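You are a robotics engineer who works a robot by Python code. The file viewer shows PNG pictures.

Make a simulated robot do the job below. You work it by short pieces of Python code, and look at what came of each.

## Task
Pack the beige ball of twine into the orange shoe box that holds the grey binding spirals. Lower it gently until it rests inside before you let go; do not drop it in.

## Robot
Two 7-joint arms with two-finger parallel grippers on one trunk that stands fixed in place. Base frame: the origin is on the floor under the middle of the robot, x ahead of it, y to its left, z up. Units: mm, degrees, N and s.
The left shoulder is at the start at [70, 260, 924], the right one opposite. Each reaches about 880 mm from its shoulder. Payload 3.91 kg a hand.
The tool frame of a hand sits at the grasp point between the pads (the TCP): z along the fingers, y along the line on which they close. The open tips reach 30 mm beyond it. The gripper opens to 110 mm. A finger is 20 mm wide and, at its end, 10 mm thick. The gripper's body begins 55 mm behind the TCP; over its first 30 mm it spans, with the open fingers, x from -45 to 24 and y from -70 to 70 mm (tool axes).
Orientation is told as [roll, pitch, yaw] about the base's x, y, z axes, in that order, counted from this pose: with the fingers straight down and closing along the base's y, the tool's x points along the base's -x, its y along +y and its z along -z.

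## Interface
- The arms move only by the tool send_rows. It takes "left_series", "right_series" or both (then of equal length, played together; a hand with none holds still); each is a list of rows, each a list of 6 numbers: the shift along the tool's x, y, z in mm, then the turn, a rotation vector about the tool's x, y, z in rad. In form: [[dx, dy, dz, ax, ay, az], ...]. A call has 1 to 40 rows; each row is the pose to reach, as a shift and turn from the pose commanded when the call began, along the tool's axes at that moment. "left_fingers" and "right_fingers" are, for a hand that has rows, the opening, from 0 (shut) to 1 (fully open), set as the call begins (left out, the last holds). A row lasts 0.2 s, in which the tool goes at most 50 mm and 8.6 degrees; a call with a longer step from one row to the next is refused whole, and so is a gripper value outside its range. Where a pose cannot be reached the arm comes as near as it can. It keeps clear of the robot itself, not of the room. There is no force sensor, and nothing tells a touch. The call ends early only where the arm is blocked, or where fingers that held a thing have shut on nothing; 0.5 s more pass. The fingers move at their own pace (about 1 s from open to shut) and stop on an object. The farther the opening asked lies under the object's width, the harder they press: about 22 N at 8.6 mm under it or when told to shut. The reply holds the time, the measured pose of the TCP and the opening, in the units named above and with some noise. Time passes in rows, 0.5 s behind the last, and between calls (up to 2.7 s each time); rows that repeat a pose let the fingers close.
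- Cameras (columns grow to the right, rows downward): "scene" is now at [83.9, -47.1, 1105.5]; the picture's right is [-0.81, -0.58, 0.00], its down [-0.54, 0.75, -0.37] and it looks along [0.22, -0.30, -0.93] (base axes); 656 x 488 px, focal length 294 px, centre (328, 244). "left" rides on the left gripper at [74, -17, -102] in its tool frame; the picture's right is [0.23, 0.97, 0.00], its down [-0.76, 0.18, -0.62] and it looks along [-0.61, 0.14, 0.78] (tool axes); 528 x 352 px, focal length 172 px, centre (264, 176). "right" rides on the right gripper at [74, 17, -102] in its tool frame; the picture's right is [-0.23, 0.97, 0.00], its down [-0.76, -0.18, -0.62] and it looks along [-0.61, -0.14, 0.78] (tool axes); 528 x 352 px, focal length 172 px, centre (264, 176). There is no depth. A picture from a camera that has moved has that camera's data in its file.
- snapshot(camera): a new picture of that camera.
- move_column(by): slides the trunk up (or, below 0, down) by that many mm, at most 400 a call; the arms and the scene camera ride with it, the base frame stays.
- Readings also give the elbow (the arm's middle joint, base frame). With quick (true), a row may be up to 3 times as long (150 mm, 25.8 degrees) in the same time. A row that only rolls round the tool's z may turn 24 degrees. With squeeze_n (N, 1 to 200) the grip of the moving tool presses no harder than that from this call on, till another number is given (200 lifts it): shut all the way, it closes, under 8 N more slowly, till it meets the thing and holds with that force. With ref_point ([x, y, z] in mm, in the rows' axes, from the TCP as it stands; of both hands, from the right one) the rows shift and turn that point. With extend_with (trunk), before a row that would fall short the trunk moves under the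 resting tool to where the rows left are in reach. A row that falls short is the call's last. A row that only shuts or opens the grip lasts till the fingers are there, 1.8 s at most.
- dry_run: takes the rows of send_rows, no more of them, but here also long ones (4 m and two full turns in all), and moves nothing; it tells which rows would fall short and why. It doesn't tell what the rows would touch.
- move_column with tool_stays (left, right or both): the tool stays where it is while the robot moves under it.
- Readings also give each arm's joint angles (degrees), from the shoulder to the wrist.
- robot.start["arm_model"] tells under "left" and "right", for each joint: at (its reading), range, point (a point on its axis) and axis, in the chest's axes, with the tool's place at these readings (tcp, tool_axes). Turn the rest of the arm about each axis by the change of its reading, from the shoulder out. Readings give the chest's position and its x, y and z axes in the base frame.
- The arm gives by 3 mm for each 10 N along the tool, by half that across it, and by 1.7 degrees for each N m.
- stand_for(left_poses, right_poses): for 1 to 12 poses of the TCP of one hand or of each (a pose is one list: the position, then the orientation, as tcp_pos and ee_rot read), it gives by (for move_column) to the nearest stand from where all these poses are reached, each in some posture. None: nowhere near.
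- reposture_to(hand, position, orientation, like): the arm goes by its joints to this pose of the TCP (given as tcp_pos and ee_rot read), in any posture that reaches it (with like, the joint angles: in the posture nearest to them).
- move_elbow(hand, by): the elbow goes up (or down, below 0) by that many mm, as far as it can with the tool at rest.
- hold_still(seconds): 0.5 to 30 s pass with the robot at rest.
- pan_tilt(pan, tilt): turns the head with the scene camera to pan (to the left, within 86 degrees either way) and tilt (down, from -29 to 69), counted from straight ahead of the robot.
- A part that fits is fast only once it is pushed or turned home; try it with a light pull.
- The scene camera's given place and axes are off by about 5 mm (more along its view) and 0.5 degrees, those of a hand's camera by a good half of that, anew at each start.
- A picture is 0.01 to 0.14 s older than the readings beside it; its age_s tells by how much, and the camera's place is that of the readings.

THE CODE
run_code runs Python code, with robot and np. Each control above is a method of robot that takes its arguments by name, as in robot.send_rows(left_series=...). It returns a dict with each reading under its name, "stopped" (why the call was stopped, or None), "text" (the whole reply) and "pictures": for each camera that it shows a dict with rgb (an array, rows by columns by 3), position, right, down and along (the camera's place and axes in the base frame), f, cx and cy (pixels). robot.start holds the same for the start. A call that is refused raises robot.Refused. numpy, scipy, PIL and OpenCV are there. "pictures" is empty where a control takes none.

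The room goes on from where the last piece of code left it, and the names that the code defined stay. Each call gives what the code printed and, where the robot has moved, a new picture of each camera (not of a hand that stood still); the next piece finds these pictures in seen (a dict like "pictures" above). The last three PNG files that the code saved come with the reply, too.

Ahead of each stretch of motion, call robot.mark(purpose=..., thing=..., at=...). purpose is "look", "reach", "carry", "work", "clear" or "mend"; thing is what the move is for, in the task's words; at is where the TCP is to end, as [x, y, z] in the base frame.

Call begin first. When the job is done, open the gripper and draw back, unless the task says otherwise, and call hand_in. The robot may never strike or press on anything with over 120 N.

Request:
begin()

```text
The code runs in /workdir/runs/start0.
time_s: 0.0
left_tcp_pos: [564.7, 384.6, 428.5]
left_ee_rot: [0.1, 0.0, 0.0]
left_grip_width: 109.9
left_joint angles: [26.2, 6.4, 13.0, 72.1, -0.7, -99.1, -13.8]
left_elbow: [265.7, 310.6, 600.5]
right_tcp_pos: [209.8, -325.6, 349.3]
right_ee_rot: [0.0, 0.0, 0.0]
right_grip_width: 110.1
right_joint angles: [-14.2, 37.0, -17.3, 113.9, -83.1, -60.8, 111.4]
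right_elbow: [23.0, -481.6, 617.2]
trunk travel left (down, up): [-434.0, 506.0]
chest position: [0.9, -0.7, 923.1]
chest axes: [[1.0, -0.0002, -0.0001], [0.0002, 1.0, 0.0], [0.0001, 0.0, 1.0]]
head pan, tilt: [-54.3, 68.3]
at 0 s; pictures: scene, right, left
```

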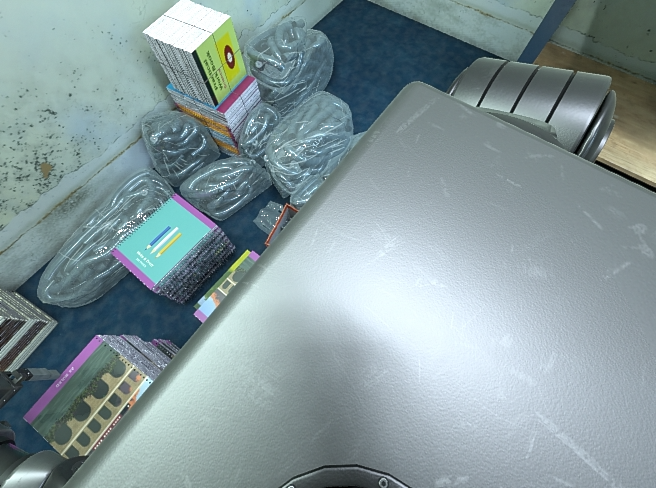

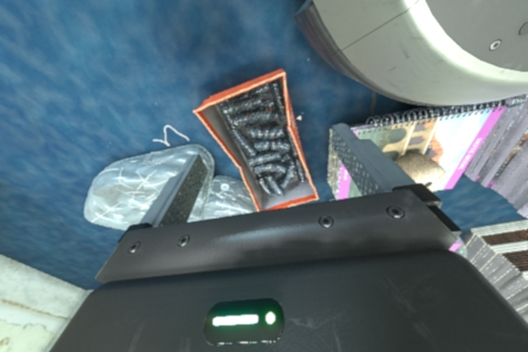

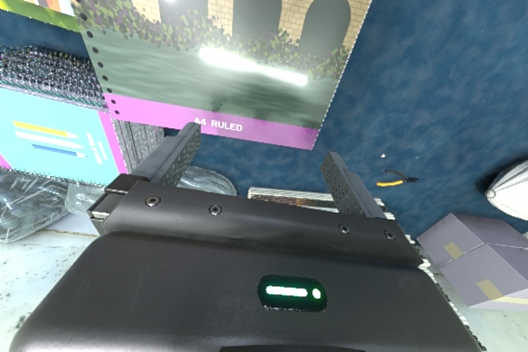

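```python
import json
print(robot.start.keys())
for k,v in robot.start.items():
    if k not in ('pictures',): print(k, v)
for c,p in robot.start['pictures'].items():
    print(c,{k:v for k,v in p.items() if k!='rgb'})
print([m for m in dir(robot) if not m.startswith('_')])
from PIL import Image
def save(p,name,scale=2,box=None):
    im=Image.fromarray(np.asarray(p['rgb']).astype('uint8'))
    if box: im=im.crop(box)
    im=im.resize((int(im.width*scale),int(im.height*scale)),Image.LANCZOS); im.save(name)
P0=robot.start['pictures']
save(P0['scene'],'s.png',2);save(P0['right'],'r.png',2.5);save(P0['left'],'l.png',2.5)
```

```text
dict_keys(['stopped', 'text', 'time_s', 'left_tcp_pos', 'left_ee_rot', 'left_grip_width', 'left_joint angles', 'left_elbow', 'right_tcp_pos', 'right_ee_rot', 'right_grip_width', 'right_joint angles', 'right_elbow', 'trunk travel left (down, up)', 'chest position', 'chest axes', 'head pan, tilt', 'pictures', 'arm_model'])
stopped None
text time_s: 0.0
left_tcp_pos: [564.7, 384.6, 428.5]
left_ee_rot: [0.1, 0.0, 0.0]
left_grip_width: 109.9
left_joint angles: [26.2, 6.4, 13.0, 72.1, -0.7, -99.1, -13.8]
left_elbow: [265.7, 310.6, 600.5]
right_tcp_pos: [209.8, -325.6, 349.3]
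right_ee_rot: [0.0, 0.0, 0.0]
right_grip_width: 110.1
right_joint angles: [-14.2, 37.0, -17.3, 113.9, -83.1, -60.8, 111.4]
right_elbow: [23.0, -481.6, 617.2]
trunk travel left (down, up): [-434.0, 506.0]
chest position: [0.9, -0.7, 923.1]
chest axes: [[1.0, -0.0002, -0.0001], [0.0002, 1.0, 0.0], [0.0001, 0.0, 1.0]]
head pan, tilt: [-54.3, 68.3]
time_s 0.0
left_tcp_pos [564.7, 384.6, 428.5]
left_ee_rot [0.1, 0.0, 0.0]
left_grip_width 109.9
left_joint angles [26.2, 6.4, 13.0, 72.1, -0.7, -99.1, -13.8]
left_elbow [265.7, 310.6, 600.5]
right_tcp_pos [209.8, -325.6, 349.3]
right_ee_rot [0.0, 0.0, 0.0]
right_grip_width 110.1
right_joint angles [-14.2, 37.0, -17.3, 113.9, -83.1, -60.8, 111.4]
right_elbow [23.0, -481.6, 617.2]
trunk travel left (down, up) [-434.0, 506.0]
chest position [0.9, -0.7, 923.1]
chest axes [[1.0, -0.0002, -0.0001], [0.0002, 1.0, 0.0], [0.0001, 0.0, 1.0]]
head pan, tilt [-54.3, 68.3]
arm_model {'left': {'at': [26.24, 6.42, 13.01, 72.11, -0.66, -99.07, -13.83], 'range': [[-66.0, 170.0], [-23.0, 147.0], [-147.0, 147.0], [2.0, 144.0], [-84.0, 84.0], [-115.0, 115.0], [-172.0, 172.0]], 'point': [[69.9, 187.8, 0.1], [69.9, 260.2, 0.1], [119.8, 272.9, -101.1], [262.9, 309.4, -323.1], [489.6, 368.0, -317.1], [563.9, 386.3, -304.9], [563.9, 386.3, -359.9]], 'axis': [[0.0, -1.0, 0.0], [0.8969, 0.0, 0.4422], [-0.4394, -0.1118, 0.8913], [0.2501, -0.9682, 0.0019], [-0.1532, -0.0377, 0.9875], [0.2391, -0.971, 0.0001], [-0.0001, 0.0, 1.0]], 'slides': [False, False, False, False, False, False, False], 'tcp': [563.9, 386.3, -494.9], 'tool_axes': [[-1.0, -0.0001, -0.0001], [-0.0001, 1.0, 0.0], [0.0001, 0.0, -1.0]]}, 'right': {'at': [-14.16, 37.0, -17.26, 113.86, -83.05, -60.83, 111.35], 'range': [[-66.0, 170.0], [-23.0, 147.0], [-147.0, 147.0], [2.0, 144.0], [-84.0, 84.0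], [-115.0, 115.0], [-172.0, 172.0]], 'point': [[69.9, -187.7, 0.1], [69.9, -260.1, 0.1], [47.7, -328.4, -87.8], [23.4, -480.5, -305.5], [234.5, -387.8, -346.2], [209.9, -324.8, -384.1], [209.9, -324.8, -439.1]], 'axis': [[0.0, -1.0, 0.0], [-0.9696, 0.0, 0.2445], [-0.1953, -0.6018, -0.7744], [0.4282, -0.7627, 0.4848], [0.1783, -0.4546, -0.8727], [0.9312, 0.3644, 0.0004], [0.0008, -0.0008, -1.0]], 'slides': [False, False, False, False, False, False, False], 'tcp': [210.0, -325.0, -574.1], 'tool_axes': [[-1.0, -0.0003, -0.0008], [-0.0003, 1.0, -0.0008], [0.0008, -0.0008, -1.0]]}}
scene {'position': array([  83.9,  -47.1, 1105.5]), 'right': array([-8.117e-01, -5.841e-01,  1.000e-04]), 'down': array([-0.5426,  0.754 , -0.3702]), 'along': array([ 0.2162, -0.3005, -0.929 ]), 'f': 293.5, 'cx': 328.0, 'cy': 244.0, 'age_s': 0.048}
right {'position': array([ 136.2, -308.8,  452.4]), 'right': array([ 2.270e-01,  9.739e-01, -5.000e-04]), 'down': array([ 0.7618, -0.1773,  0.6231]), 'along': array([ 0.6068, -0.1418, -0.7821]), 'f': 172.4, 'cx': 264.0, 'cy': 176.0, 'age_s': 0.021}
left {'position': array([490.3, 368.1, 532.1]), 'right': array([-0.2252,  0.9743,  0.0017]), 'down': array([0.7628, 0.1753, 0.6224]), 'along': array([ 0.6061,  0.1414, -0.7826]), 'f': 172.4, 'cx': 264.0, 'cy': 176.0, 'age_s': 0.043}
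['Refused', 'start']
at 0 s; pictures: s.png, r.png, l.png
```

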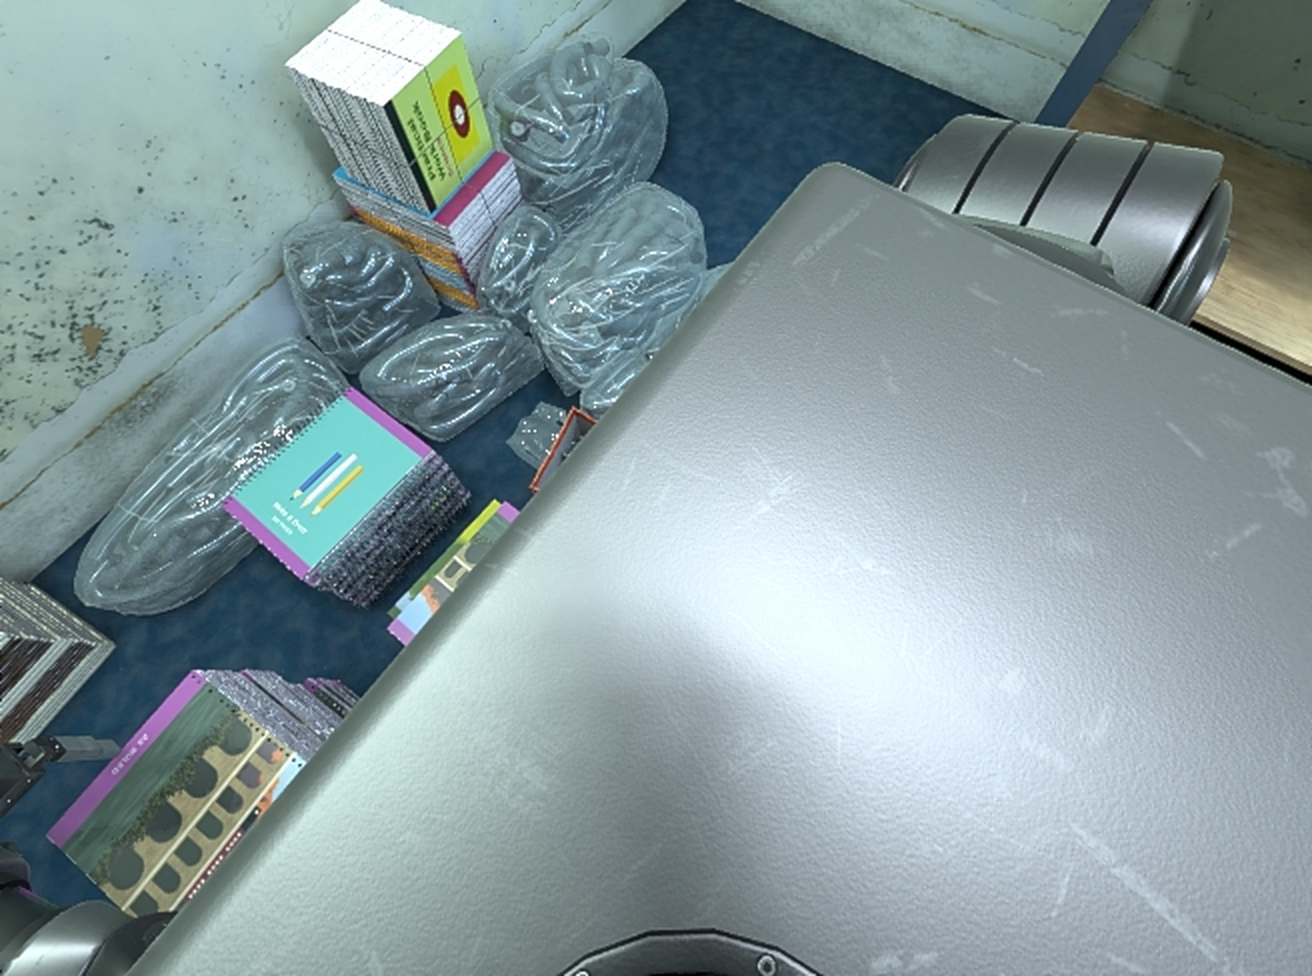

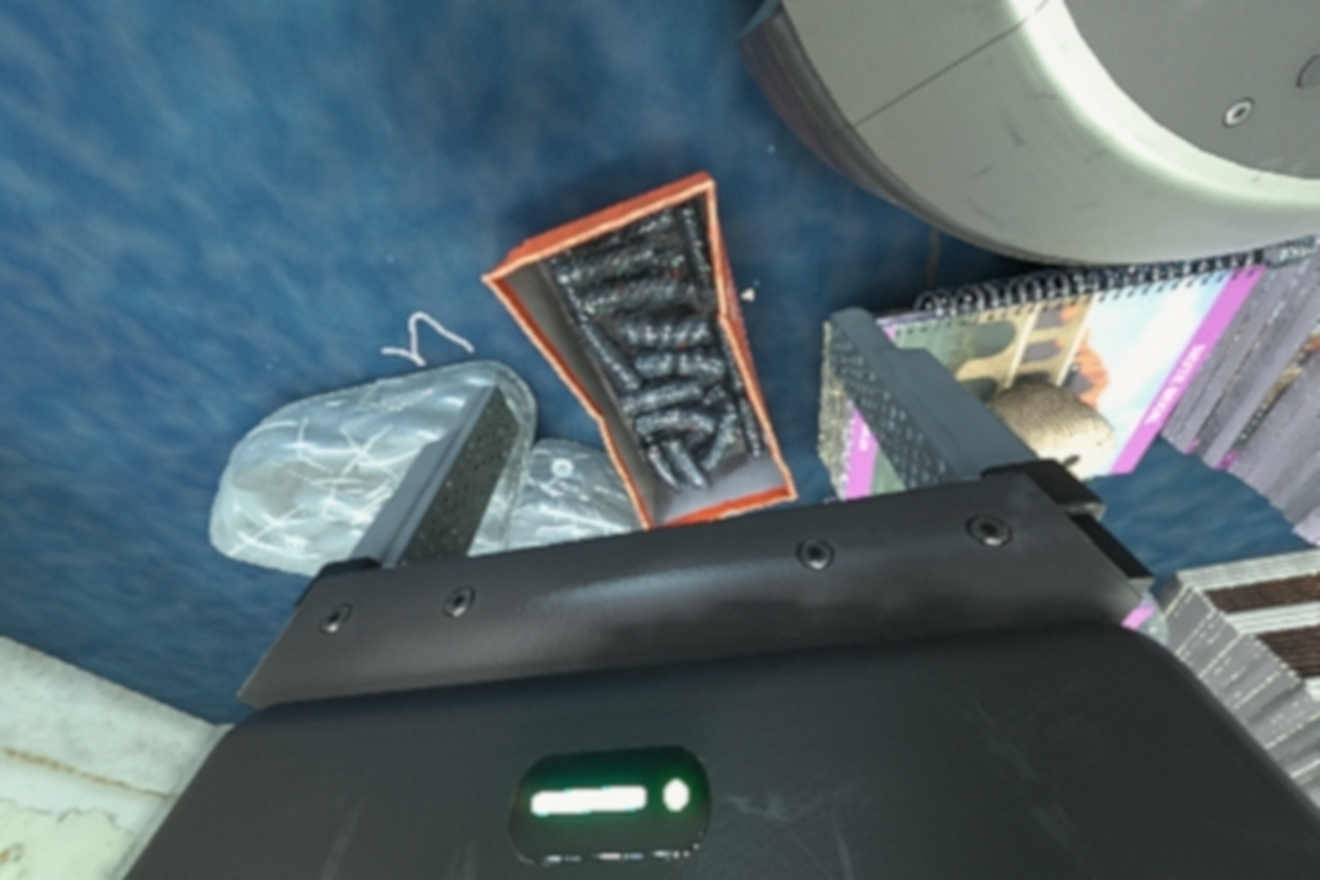

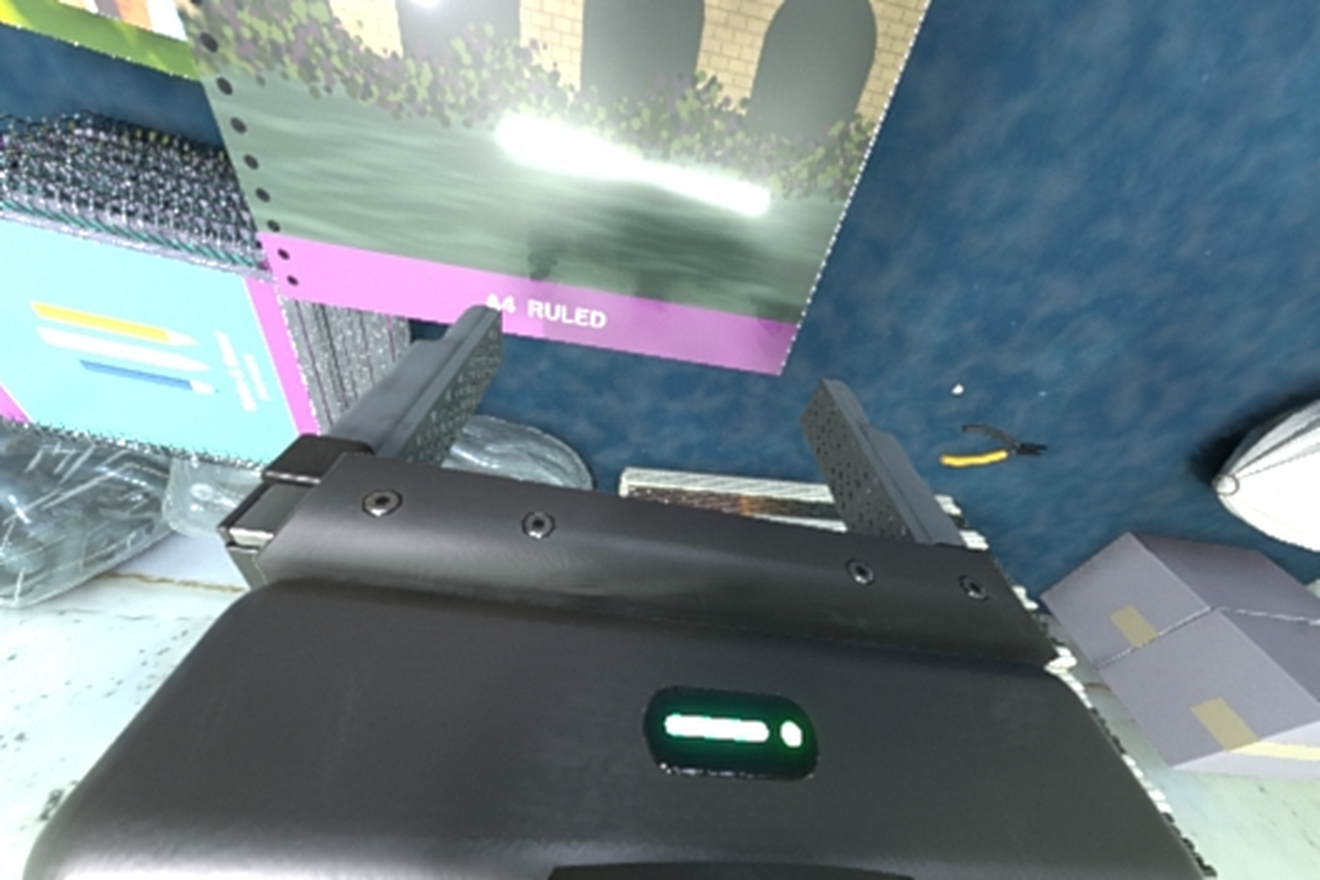

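```python
np.set_printoptions(precision=1,suppress=True)
def ray(p,u,v):
    d=np.array(p['along'])+np.array(p['right'])*(u-p['cx'])/p['f']+np.array(p['down'])*(v-p['cy'])/p['f']
    return np.array(p['position'],float),d/np.linalg.norm(d)
def atz(p,u,v,z):
    o,d=ray(p,u,v); return o+d*(z-o[2])/d[2]
def proj(p,X):
    q=np.array(X,float)-np.array(p['position'])
    z=q@np.array(p['along'])
    return np.stack([p['cx']+p['f']*(q@np.array(p['right']))/z,p['cy']+p['f']*(q@np.array(p['down']))/z],-1)
def tri(*obs):
    A=np.zeros((3,3));b=np.zeros(3);R=[]
    for p,u,v in obs:
        o,d=ray(p,u,v);M=np.eye(3)-np.outer(d,d);A+=M;b+=M@o;R.append((o,M))
    X=np.linalg.solve(A,b);return X,[round(float(np.linalg.norm(M@(X-o))),1) for o,M in R]
S,Rr,L=P0['scene'],P0['right'],P0['left']
for z in (50,100,150,200,250): print(z,'ball',atz(Rr,420,172,z),'edge',atz(S,260,258,z))
print('chest edge',atz(S,260,258,1000),atz(S,410,85,1000))
print('box far corners',tri((S,533/2,490/2),(Rr,795/2.5,497/2.5)),tri((S,574/2,408/2),(Rr,648/2.5,530/2.5)))
print('notebook corner',tri((S,389/2,630/2),(Rr,1130/2.5,472/2.5)),tri((S,502/2,502/2),(Rr,845/2.5,500/2.5)))
save(Rr,'r.png',6,(320,90,528,260))
save(S,'s.png',6,(160,180,330,350))
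```

```text
50 ball [537.3  66.6  50. ] edge [ 505.8 -191.2   50. ]
100 ball [487.5  20.  100. ] edge [ 485.8 -184.3  100. ]
150 ball [437.7 -26.7 150. ] edge [ 465.8 -177.5  150. ]
200 ball [387.8 -73.3 200. ] edge [ 445.8 -170.7  200. ]
250 ball [ 338. -120.  250.] edge [ 425.8 -163.9  250. ]
chest edge [ 126.1  -61.5 1000. ] [ 124.9 -173.4 1000. ]
box far corners (array([ 492.8, -238.2,  126.4]), [7.2, 7.2]) (array([ 546.7, -418. ,   99. ]), [2.3, 2.3])
notebook corner (array([525.9,  90. , 130.2]), [8.0, 8.0]) (array([ 524.6, -185.6,  116.8]), [2.8, 2.8])
at 0 s; pictures: r.png, s.png
```

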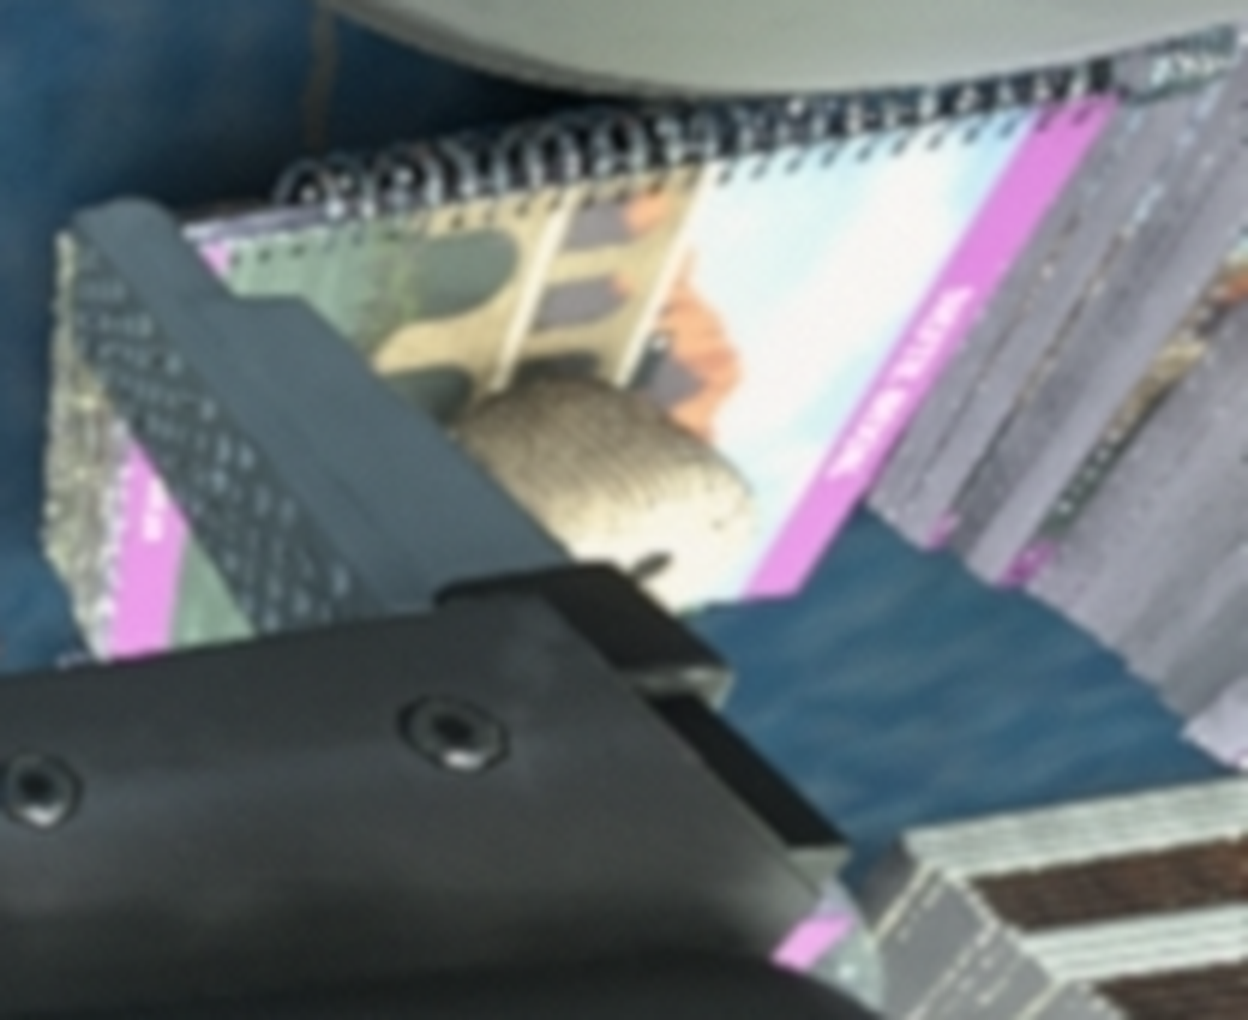

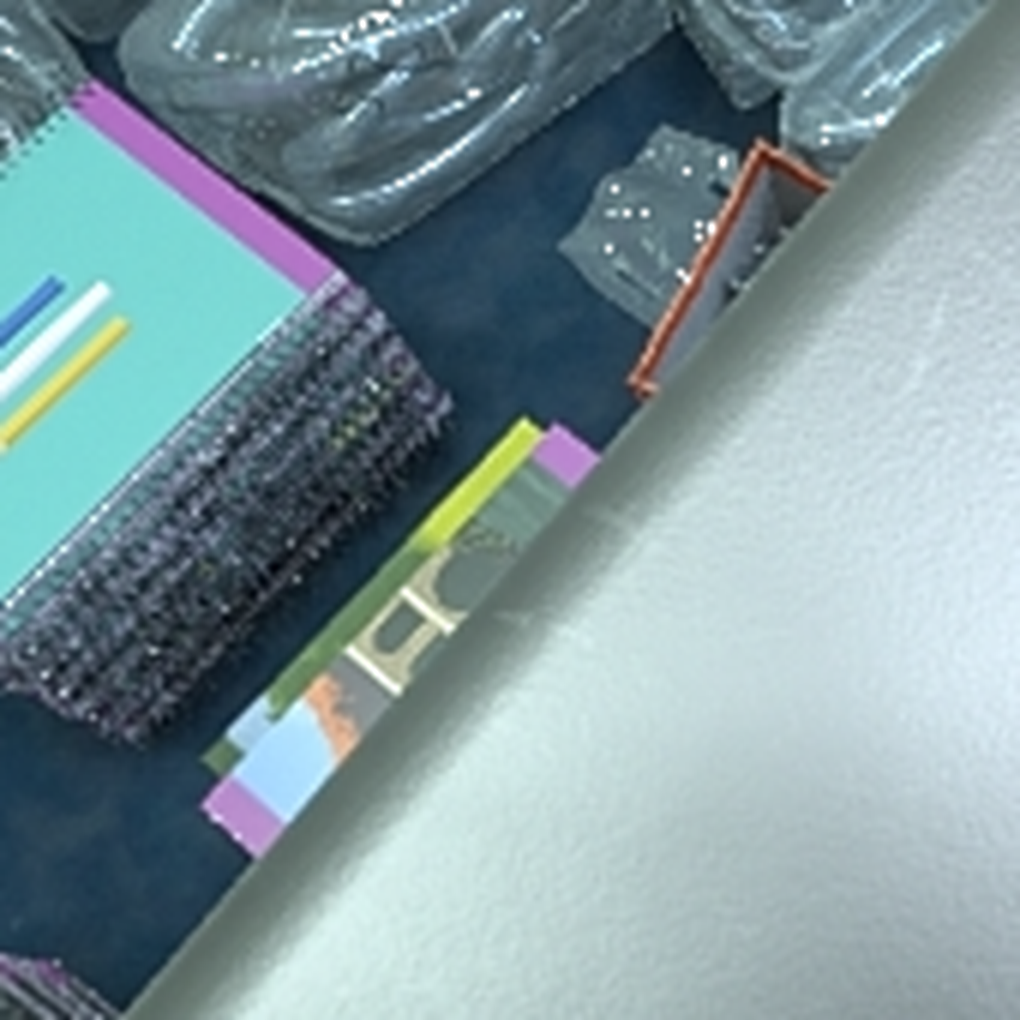

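```python
robot.mark(purpose="look",thing="beige ball of twine and orange shoe box",at=[209.8,-325.6,349.3])
r=robot.pan_tilt(pan=-8,tilt=62)
print(r['text']); print(r['pictures'].keys())
S1=robot.snapshot(camera='scene')['pictures']['scene']
print({k:v for k,v in S1.items() if k!='rgb'})
save(S1,'s.png',2)
```

```text
time_s: 1.5
left_tcp_pos: [564.6, 384.8, 428.5]
left_ee_rot: [0.1, 0.0, 0.0]
left_grip_width: 109.9
left_joint angles: [26.2, 6.4, 13.0, 72.1, -0.7, -99.1, -13.8]
left_elbow: [265.7, 310.6, 600.5]
right_tcp_pos: [209.9, -325.6, 349.3]
right_ee_rot: [0.0, 0.0, 0.0]
right_grip_width: 110.1
right_joint angles: [-14.2, 37.0, -17.3, 113.9, -83.1, -60.8, 111.4]
right_elbow: [23.0, -481.6, 617.2]
trunk travel left (down, up): [-434.0, 506.0]
chest position: [0.9, -0.6, 923.1]
chest axes: [[1.0, 0.0, -0.0001], [0.0, 1.0, 0.0], [0.0001, 0.0, 1.0]]
head pan, tilt: [-8.1, 61.9]
dict_keys([])
{'position': array([ 115.5,   -9.3, 1112.4]), 'right': array([-0.1, -1. ,  0. ]), 'down': array([-0.9,  0.1, -0.5]), 'along': array([ 0.5, -0.1, -0.9]), 'f': 293.5, 'cx': 328.0, 'cy': 244.0, 'age_s': 0.017}
at 2 s; pictures: scene, s.png
```

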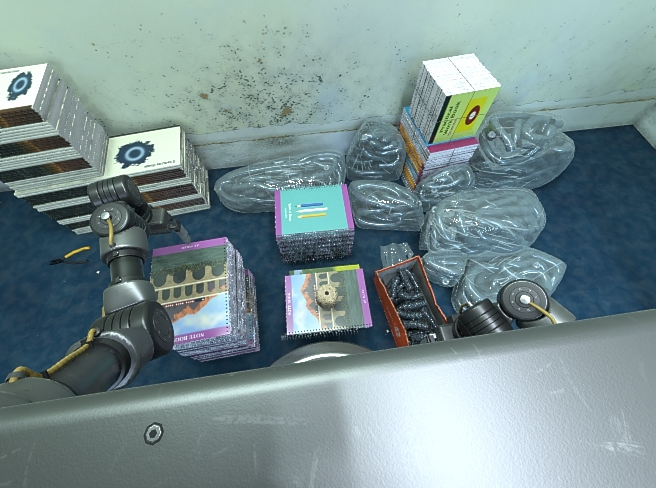

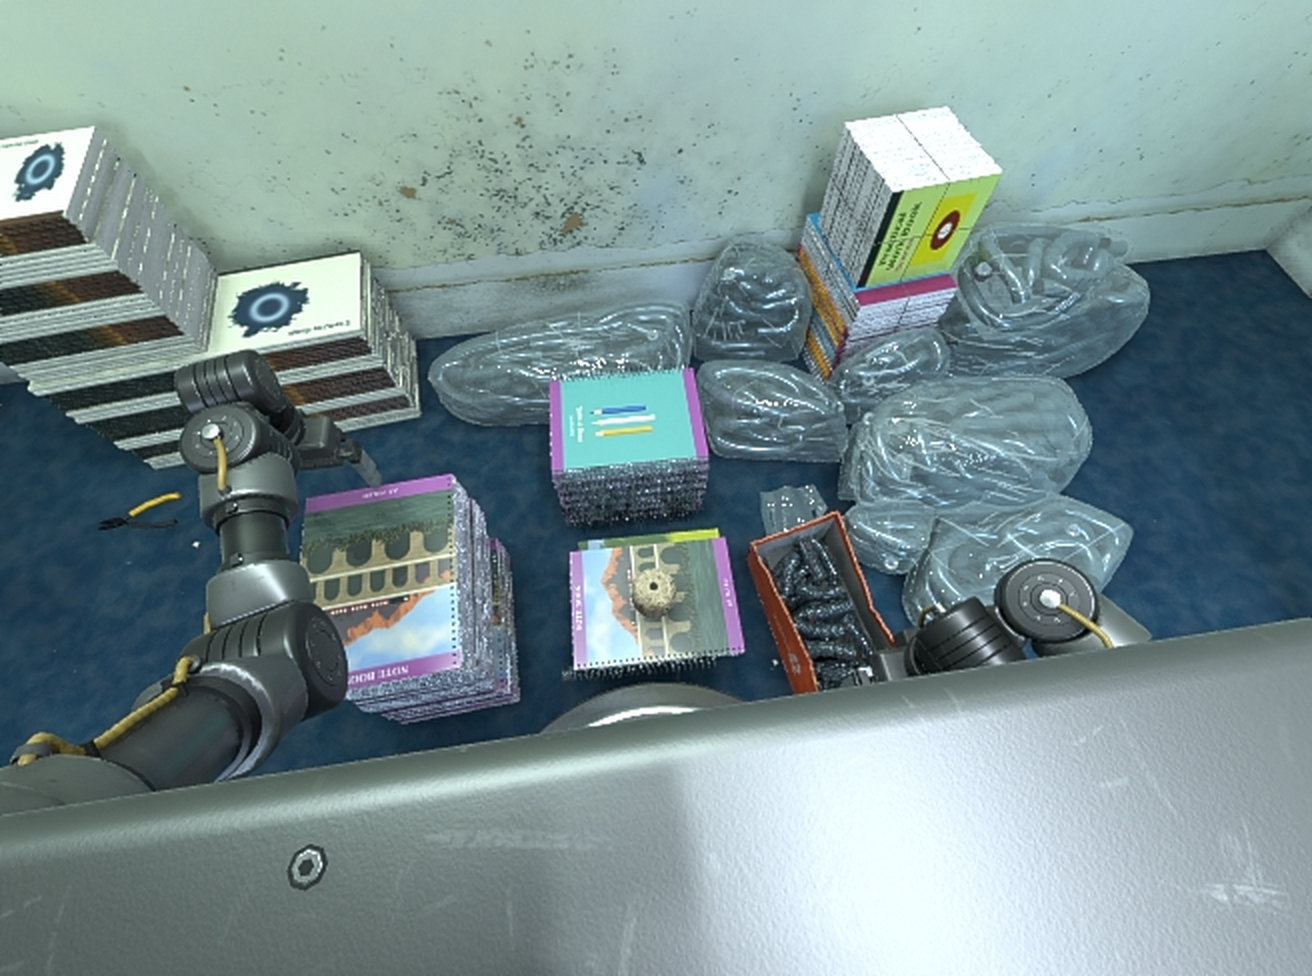

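```python
np.set_printoptions(precision=2,suppress=True)
def avg(cam,n=6):
    ps=[robot.snapshot(camera=cam)['pictures'][cam] for i in range(n)]
    p=dict(ps[-1]); p['rgb']=np.mean([np.asarray(q['rgb'],float) for q in ps],0)
    for k in ('position','right','down','along'): p[k]=np.mean([q[k] for q in ps],0)
    return p
S1=avg('scene');R1=avg('right')
save(S1,'s.png',6,(265,230,475,370))
save(R1,'r.png',6,(170,50,350,230))
save(R1,'r2.png',10,(360,110,480,220))
```

```text
at 2 s; pictures: s.png, r.png, r2.png
```

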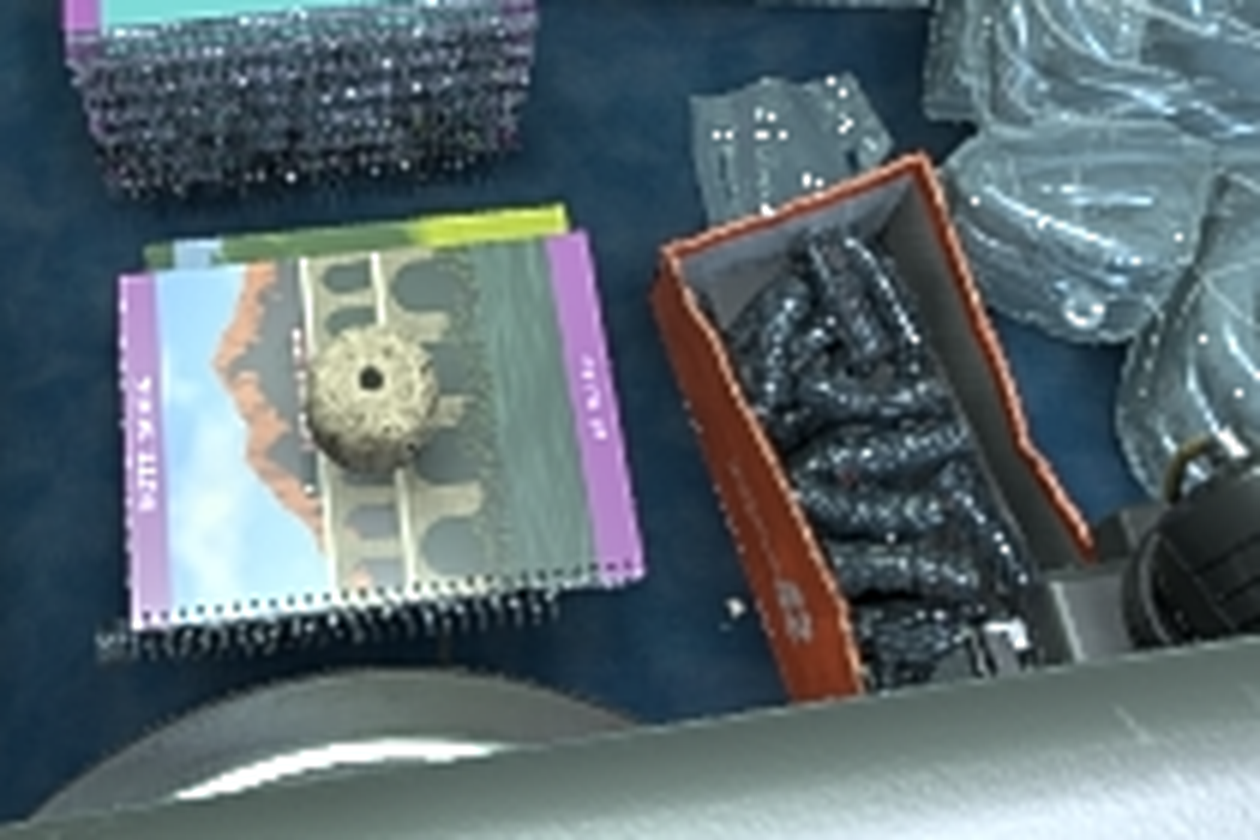

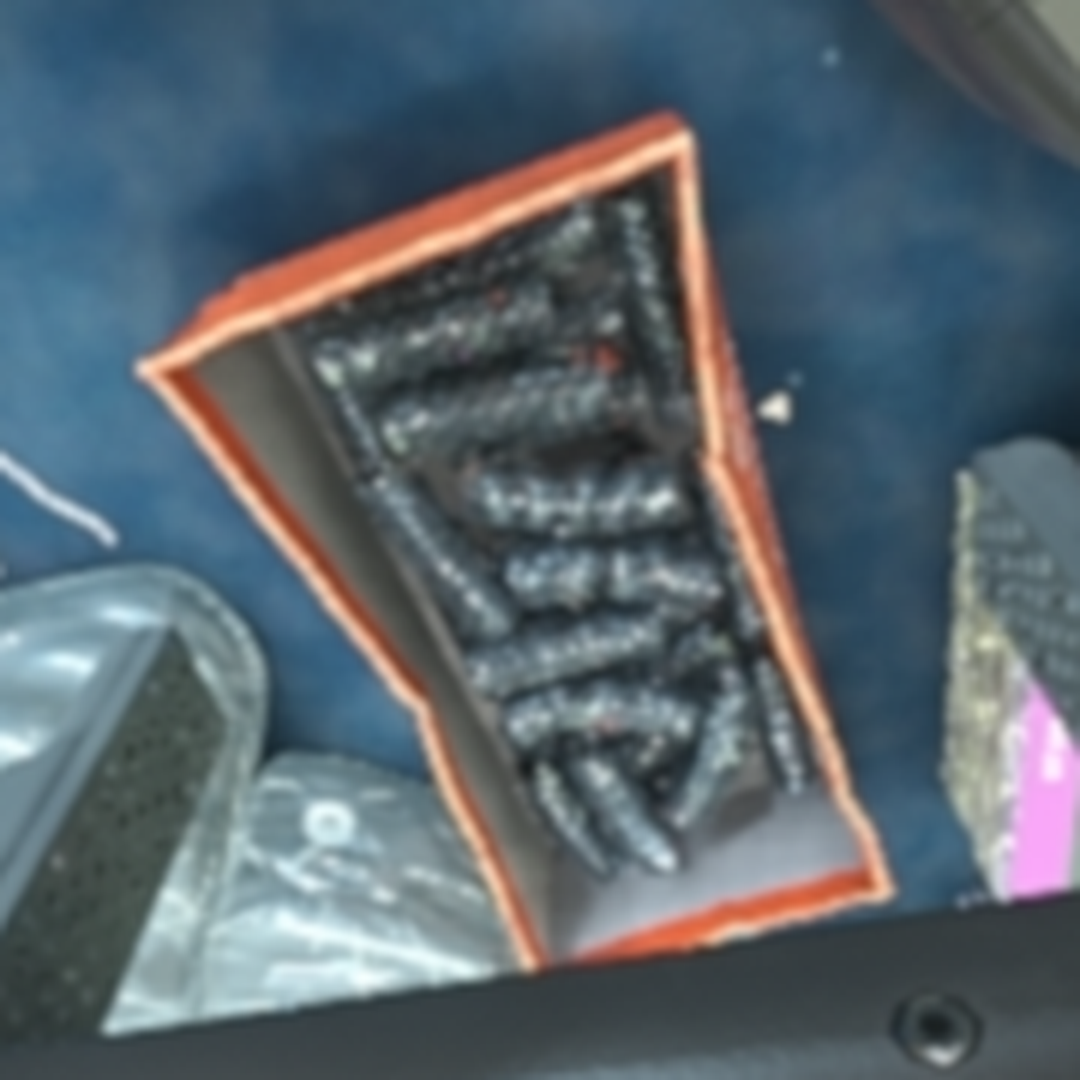

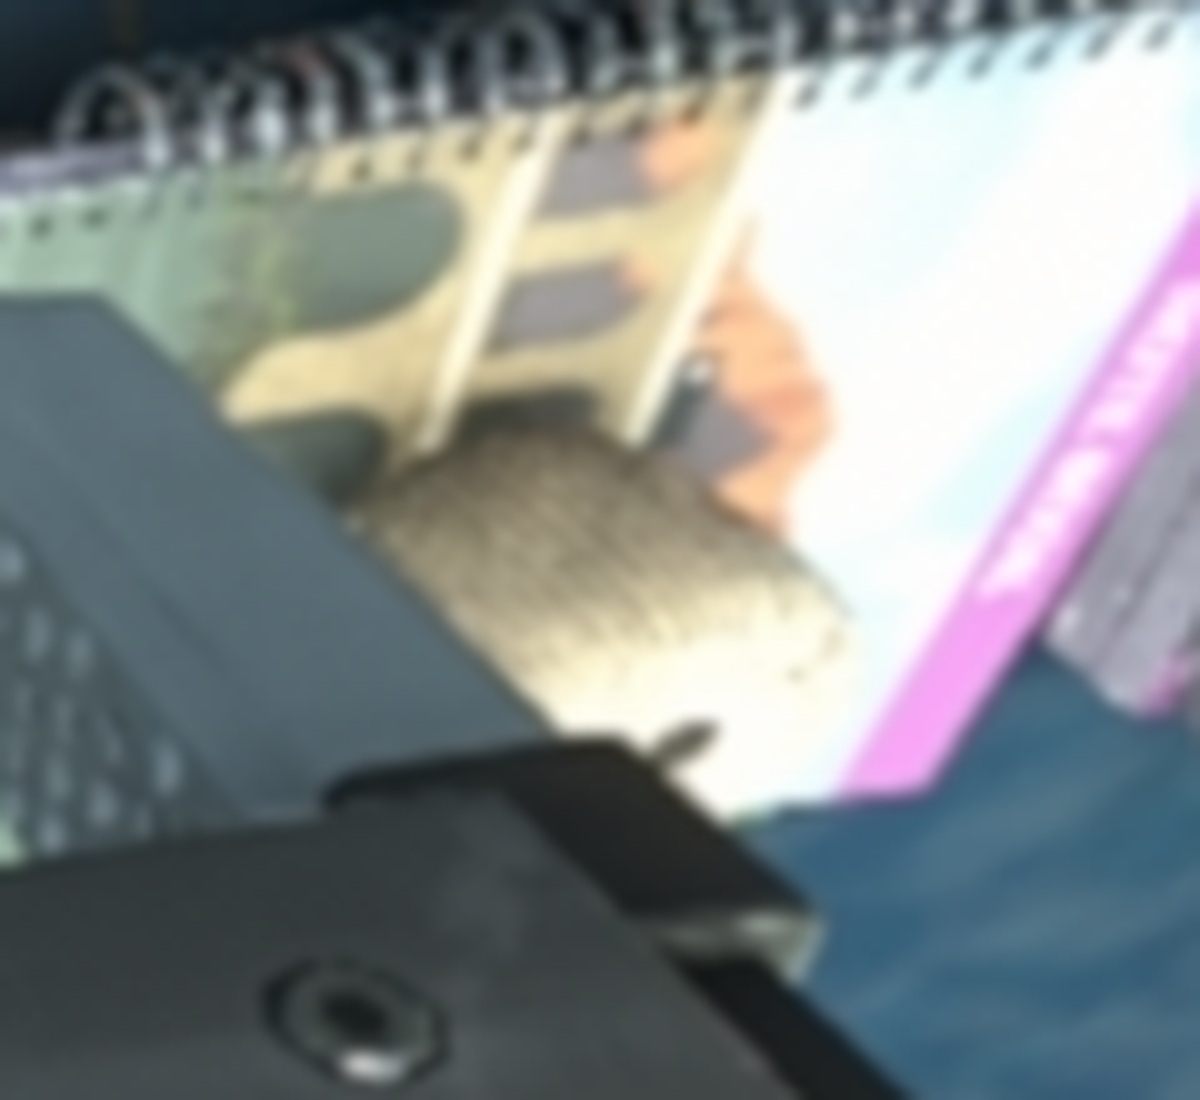

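```python
s=lambda x,y:(S1,265+x/6,230+y/6)
rr=lambda x,y:(R1,170+x/6,50+y/6)
r2=lambda x,y:(R1,360+x/10,110+y/10)
r0=lambda x,y:(R1,320+x/6,90+y/6)
print('hole',tri(s(372,378),r2(685,743)))
print('nb far left',tri(s(121,275),r2(930,790)))
print('nb near left',tri(s(134,630),r0(1118,97)))
print('box far left',tri(s(667,250),rr(888,890)))
print('box far right',tri(s(920,157),rr(540,985)))
print('box kink right',tri(s(1024,445),rr(420,708)))
print('box kink left',tri(s(843,608),rr(714,460)))
print('box kink left far',tri(s(715,335),rr(842,800)))
print('scrap floor',tri(s(735,607),rr(778,408)))
print('bag ring',tri(s(1080,310),rr(328,822)))
print('red spot',tri(s(850,478),rr(605,720)),tri(s(850,478),rr(668,578)))
for z in (100,110,120):
    print(z,[atz(*rr(*q),z) for q in [(140,368),(688,135),(888,890),(540,985)]])
print('ball width', np.linalg.norm(atz(*s(308,395),160)-atz(*s(438,395),160)), atz(*s(373,398),160))
```

```text
hole (array([420.17, -49.76, 202.55]), [1.4, 1.4])
nb far left (array([527.77,  85.81, 134.72]), [2.4, 2.4])
nb near left (array([323.61,  94.17, 131.61]), [3.7, 3.7])
box far left (array([ 501.59, -241.88,  121.51]), [1.0, 1.0])
box far right (array([ 545.35, -416.32,  109.86]), [0.7, 0.7])
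box kink right (array([ 352.54, -416.22,  127.11]), [0.5, 0.5])
box kink left (array([ 279.67, -291.  ,  123.57]), [1.0, 1.0])
box kink left far (array([ 445.15, -258.68,  118.41]), [0.6, 0.6])
scrap floor (array([ 307.23, -255.9 ,   21.09]), [2.0, 2.0])
bag ring (array([ 443.49, -499.39,   74.43]), [0.4, 0.4])
red spot (array([ 352.86, -327.83,  140.78]), [20.2, 20.2]) (array([ 353.32, -320.42,   77.75]), [8.6, 8.6])
100 [array([ 215.34, -473.44,  100.  ]), array([ 190.04, -284.  ,  100.  ]), array([ 526.26, -238.27,  100.  ]), array([ 557.54, -420.13,  100.  ])]
110 [array([ 213.1 , -468.77,  110.  ]), array([ 188.51, -284.7 ,  110.  ]), array([ 515.19, -240.27,  110.  ]), array([ 545.59, -416.97,  110.  ])]
120 [array([ 210.85, -464.09,  120.  ]), array([ 186.98, -285.41,  120.  ]), array([ 504.12, -242.27,  120.  ]), array([ 533.63, -413.81,  120.  ])]
ball width 72.81898156752747 [421.55 -49.74 160.  ]
at 2 s; pictures: none, as the robot has not moved
```

```python
from scipy.spatial.transform import Rotation as Rot, Slerp
R0=np.diag([-1.,1,-1])
def Rof(rpy): return Rot.from_euler('xyz',rpy,degrees=True).as_matrix()@R0
def rows_from(p0,rpy0,poses):
    Ra=Rof(rpy0);out=[]
    for p,rpy in poses:
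        out.append([float(x) for x in list(Ra.T@(np.array(p,float)-np.array(p0,float)))+list(Rot.from_matrix(Ra.T@Rof(rpy)).as_rotvec())])
    return out
print('left stack corners',tri((S1,453/2,475/2),(L,272/2.5,293/2.5)),tri((S1,300/2,499/2),(L,780/2.5,374/2.5)))
print('teal stack',tri((S1,553/2,473/2),(L,285/2.5,283/2.5)))
for yaw in (0,8,30,60,98,-30):
    print(yaw,robot.stand_for(right_poses=[[420,-50,170,0,0,yaw],[420,-50,280,0,0,yaw],[360,-350,70,0,0,yaw],[360,-350,260,0,0,yaw]])['text'])
cur=([209.8,-325.6,349.3],[0,0,0])
for yaw in (8,40):
    print(robot.dry_run(right_series=rows_from(*cur,[([330,-200,330],[0,0,yaw/2]),([420,-50,290],[0,0,yaw]),([420,-50,172],[0,0,yaw]),([420,-50,250],[0,0,yaw]),([360,-350,230],[0,0,yaw]),([360,-350,80],[0,0,yaw])]))['text'])
```

```text
left stack corners (array([583.27, 228.78, 355.43]), [3.8, 3.8]) (array([579.5 , 452.63, 343.26]), [3.0, 3.0])
teal stack (array([668.08, 102.61, 181.55]), [3.6, 3.6])
0 by: -100.0
8 by: -200.0
30 by: -200.0
60 by: -200.0
98 by: -200.0
-30 by: -100.0
right hand would fall short: row 3, 6 (row 3: the arm would meet the robot's body; short by 17.0 mm and 0.0 degrees; the last pose is in reach with the trunk moved by -100.0 mm; with extend_with the robot looks for a place from which the rows are in reach)
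right hand would fall short: row 3, 6 (row 3: the arm would meet the robot's body; short by 18.0 mm and 0.0 degrees; the last pose is in reach with the trunk moved by -100.0 mm; with extend_with the robot looks for a place from which the rows are in reach)
at 2 s; pictures: scene
```

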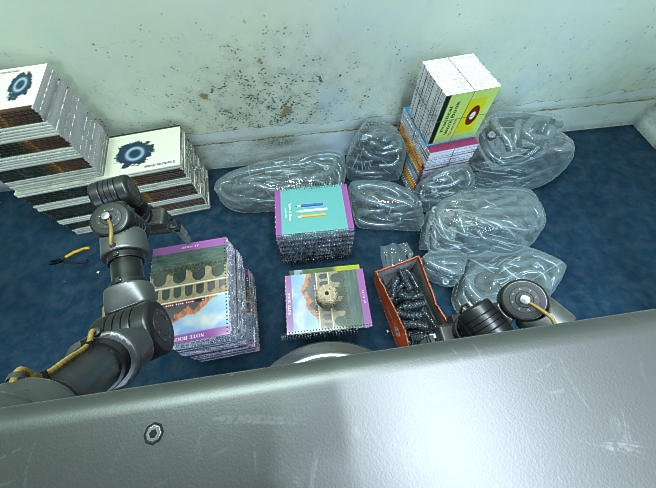

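```python
AM=robot.start['arm_model']
def fk(side,q,cz):
    m=AM[side];T=np.eye(4);pts=[]
    for i in range(7):
        p=np.array(m['point'][i]);a=np.array(m['axis'][i]);a=a/np.linalg.norm(a)
        pts.append((T@np.r_[p,1])[:3])
        R=Rot.from_rotvec(a*np.radians(q[i]-m['at'][i])).as_matrix()
        G=np.eye(4);G[:3,:3]=R;G[:3,3]=p-R@p;T=T@G
    off=np.array([0.9,-0.7,cz])
    return (T@np.r_[m['tcp'],1])[:3]+off,T[:3,:3]@np.array(m['tool_axes']).T,np.array(pts)+off
from scipy.optimize import least_squares
def ik(side,q0,cz,p,rpy):
    rg=np.array(AM[side]['range']);Rt=Rof(rpy)
    def f(q):
        t,R,_=fk(side,q,cz)
        return np.r_[t-p,300*Rot.from_matrix(R.T@Rt).as_rotvec(),0.05*(q-q0)]
    o=least_squares(f,np.clip(q0,rg[:,0]+.1,rg[:,1]-.1),bounds=(rg[:,0],rg[:,1]));return o.x,np.linalg.norm(o.fun[:6])
q=np.array(AM['left']['at'])
for dz in (0,-50,-100,-130,-150,-200):
    q,e=ik('left',q,923.1+dz,[564.7,384.6,428.5],[0,0,0]);print(dz,q,round(e,1),fk('left',q,923.1+dz)[2][3:5])
for yaw in (8,40):
  q=np.array(AM['right']['at'])
  for dz,p,y in [(0,[260,-260,360],yaw/4),(0,[315,-190,370],yaw/2),(0,[420,-50,390],yaw),(-140,[420,-50,250],yaw),(-140,[420,-50,172],yaw),(-140,[400,-200,230],yaw),(-140,[360,-350,200],yaw),(-140,[360,-350,70],yaw)]:
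    q,e=ik('right',q,923.1+dz,p,[0,0,y]);print(dz,p,y,q.round(0),round(e,1),fk('right',q,923.1+dz)[2][3].round(0))
```

```text
0 [ 26.2    6.36  12.91  72.25  -0.63 -99.16 -13.75] 0.0 [[263.6  308.27 599.82]
 [490.41 366.41 606.18]]
-50 [  27.31    6.54   12.87   79.7    -0.67 -107.73  -13.79] 0.0 [[269.76 309.44 553.75]
 [493.04 367.01 594.92]]
-100 [  29.39    7.07   12.38   85.19   -0.07 -115.    -14.18] 3.4 [[281.06 312.64 511.6 ]
 [497.28 367.56 582.99]]
-130 [  30.7     7.37   12.19   86.01   -0.   -115.    -14.21] 23.9 [[288.   314.47 486.72]
 [501.5  368.58 566.41]]
-150 [  31.67    7.58   12.06   86.45   -0.   -115.    -14.22] 37.3 [[293.08 315.76 470.62]
 [504.6  369.37 555.77]]
-200 [  34.55    8.17   11.67   87.02   -0.   -115.    -14.21] 69.9 [[307.71 319.46 432.67]
 [513.81 371.7  530.92]]
0 [260, -260, 360] 2.0 [ 16.  40. -58. 113. -84. -55. 141.] 0.2 [ 173. -484.  633.]
0 [315, -190, 370] 4.0 [ 36.  30. -78. 106. -84. -48. 154.] 0.1 [ 279. -424.  651.]
0 [420, -50, 390] 8 [ 49.   7. -79.  78. -84. -41. 147.] 0.0 [ 360. -277.  677.]
-140 [420, -50, 250] 8 [ 49.   7. -79.  78. -84. -41. 147.] 0.0 [ 360. -277.  537.]
-140 [420, -50, 172] 8 [ 45.   5. -86.  64. -66. -38. 130.] 0.0 [ 342. -263.  517.]
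-140 [400, -200, 230] 8 [ 47.  29. -83.  93. -74. -37. 138.] 0.0 [ 326. -419.  550.]
-140 [360, -350, 200] 8 [ 41.  50. -85.  95. -56. -33. 116.] 0.0 [ 248. -529.  581.]
-140 [360, -350, 70] 8 [ 34.  37. -91.  65. -37. -23.  99.] 0.0 [ 250. -462.  515.]
0 [260, -260, 360] 10.0 [ 16.  40. -58. 113. -84. -55. 133.] 0.2 [ 173. -484.  633.]
0 [315, -190, 370] 20.0 [ 36.  30. -78. 106. -84. -48. 138.] 0.1 [ 279. -424.  651.]
0 [420, -50, 390] 40 [ 49.   7. -80.  78. -84. -40. 115.] 0.1 [ 361. -277.  679.]
-140 [420, -50, 250] 40 [ 49.   7. -80.  78. -84. -40. 115.] 0.0 [ 361. -277.  539.]
-140 [420, -50, 172] 40 [ 46.   5. -87.  64. -65. -38.  99.] 0.0 [ 343. -263.  519.]
-140 [400, -200, 230] 40 [ 47.  29. -84.  93. -74. -37. 106.] 0.0 [ 327. -419.  552.]
-140 [360, -350, 200] 40 [ 41.  50. -86.  95. -56. -32.  84.] 0.0 [ 250. -529.  582.]
-140 [360, -350, 70] 40 [ 34.  37. -92.  65. -36. -23.  68.] 0.0 [ 251. -461.  516.]
at 2 s; pictures: none, as the robot has not moved
```

```python
robot.mark(purpose="reach",thing="beige ball of twine",at=[210,-326,249])
r=robot.move_column(by=-100,tool_stays='left')
print(r['stopped']);print(r['text'])
S2=avg('scene');R2=avg('right')
save(S2,'s.png',6,(265,220,485,370))
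save(R2,'r.png',2.5)
```

```text
None
time_s: 2.4
left_tcp_pos: [564.6, 384.8, 428.8]
left_ee_rot: [0.1, 0.0, 0.0]
left_grip_width: 109.9
left_joint angles: [26.4, 6.3, 13.8, 73.5, -3.1, -100.6, -12.0]
left_elbow: [263.1, 309.6, 594.9]
left hand out of reach, approached as far as the arm can: row 1
right_tcp_pos: [211.4, -325.5, 342.1]
right_ee_rot: [0.0, -0.1, 0.0]
right_grip_width: 110.1
right_joint angles: [-14.1, 37.0, -17.3, 113.9, -83.0, -60.8, 111.4]
right_elbow: [21.4, -480.7, 609.1]
trunk travel left (down, up): [-425.0, 515.0]
chest position: [-0.1, 0.1, 915.3]
chest axes: [[1.0, 0.0, 0.0], [0.0, 1.0, 0.0], [0.0, 0.0, 1.0]]
head pan, tilt: [-8.1, 61.9]
at 2 s; pictures: scene, right, s.png, r.png
```

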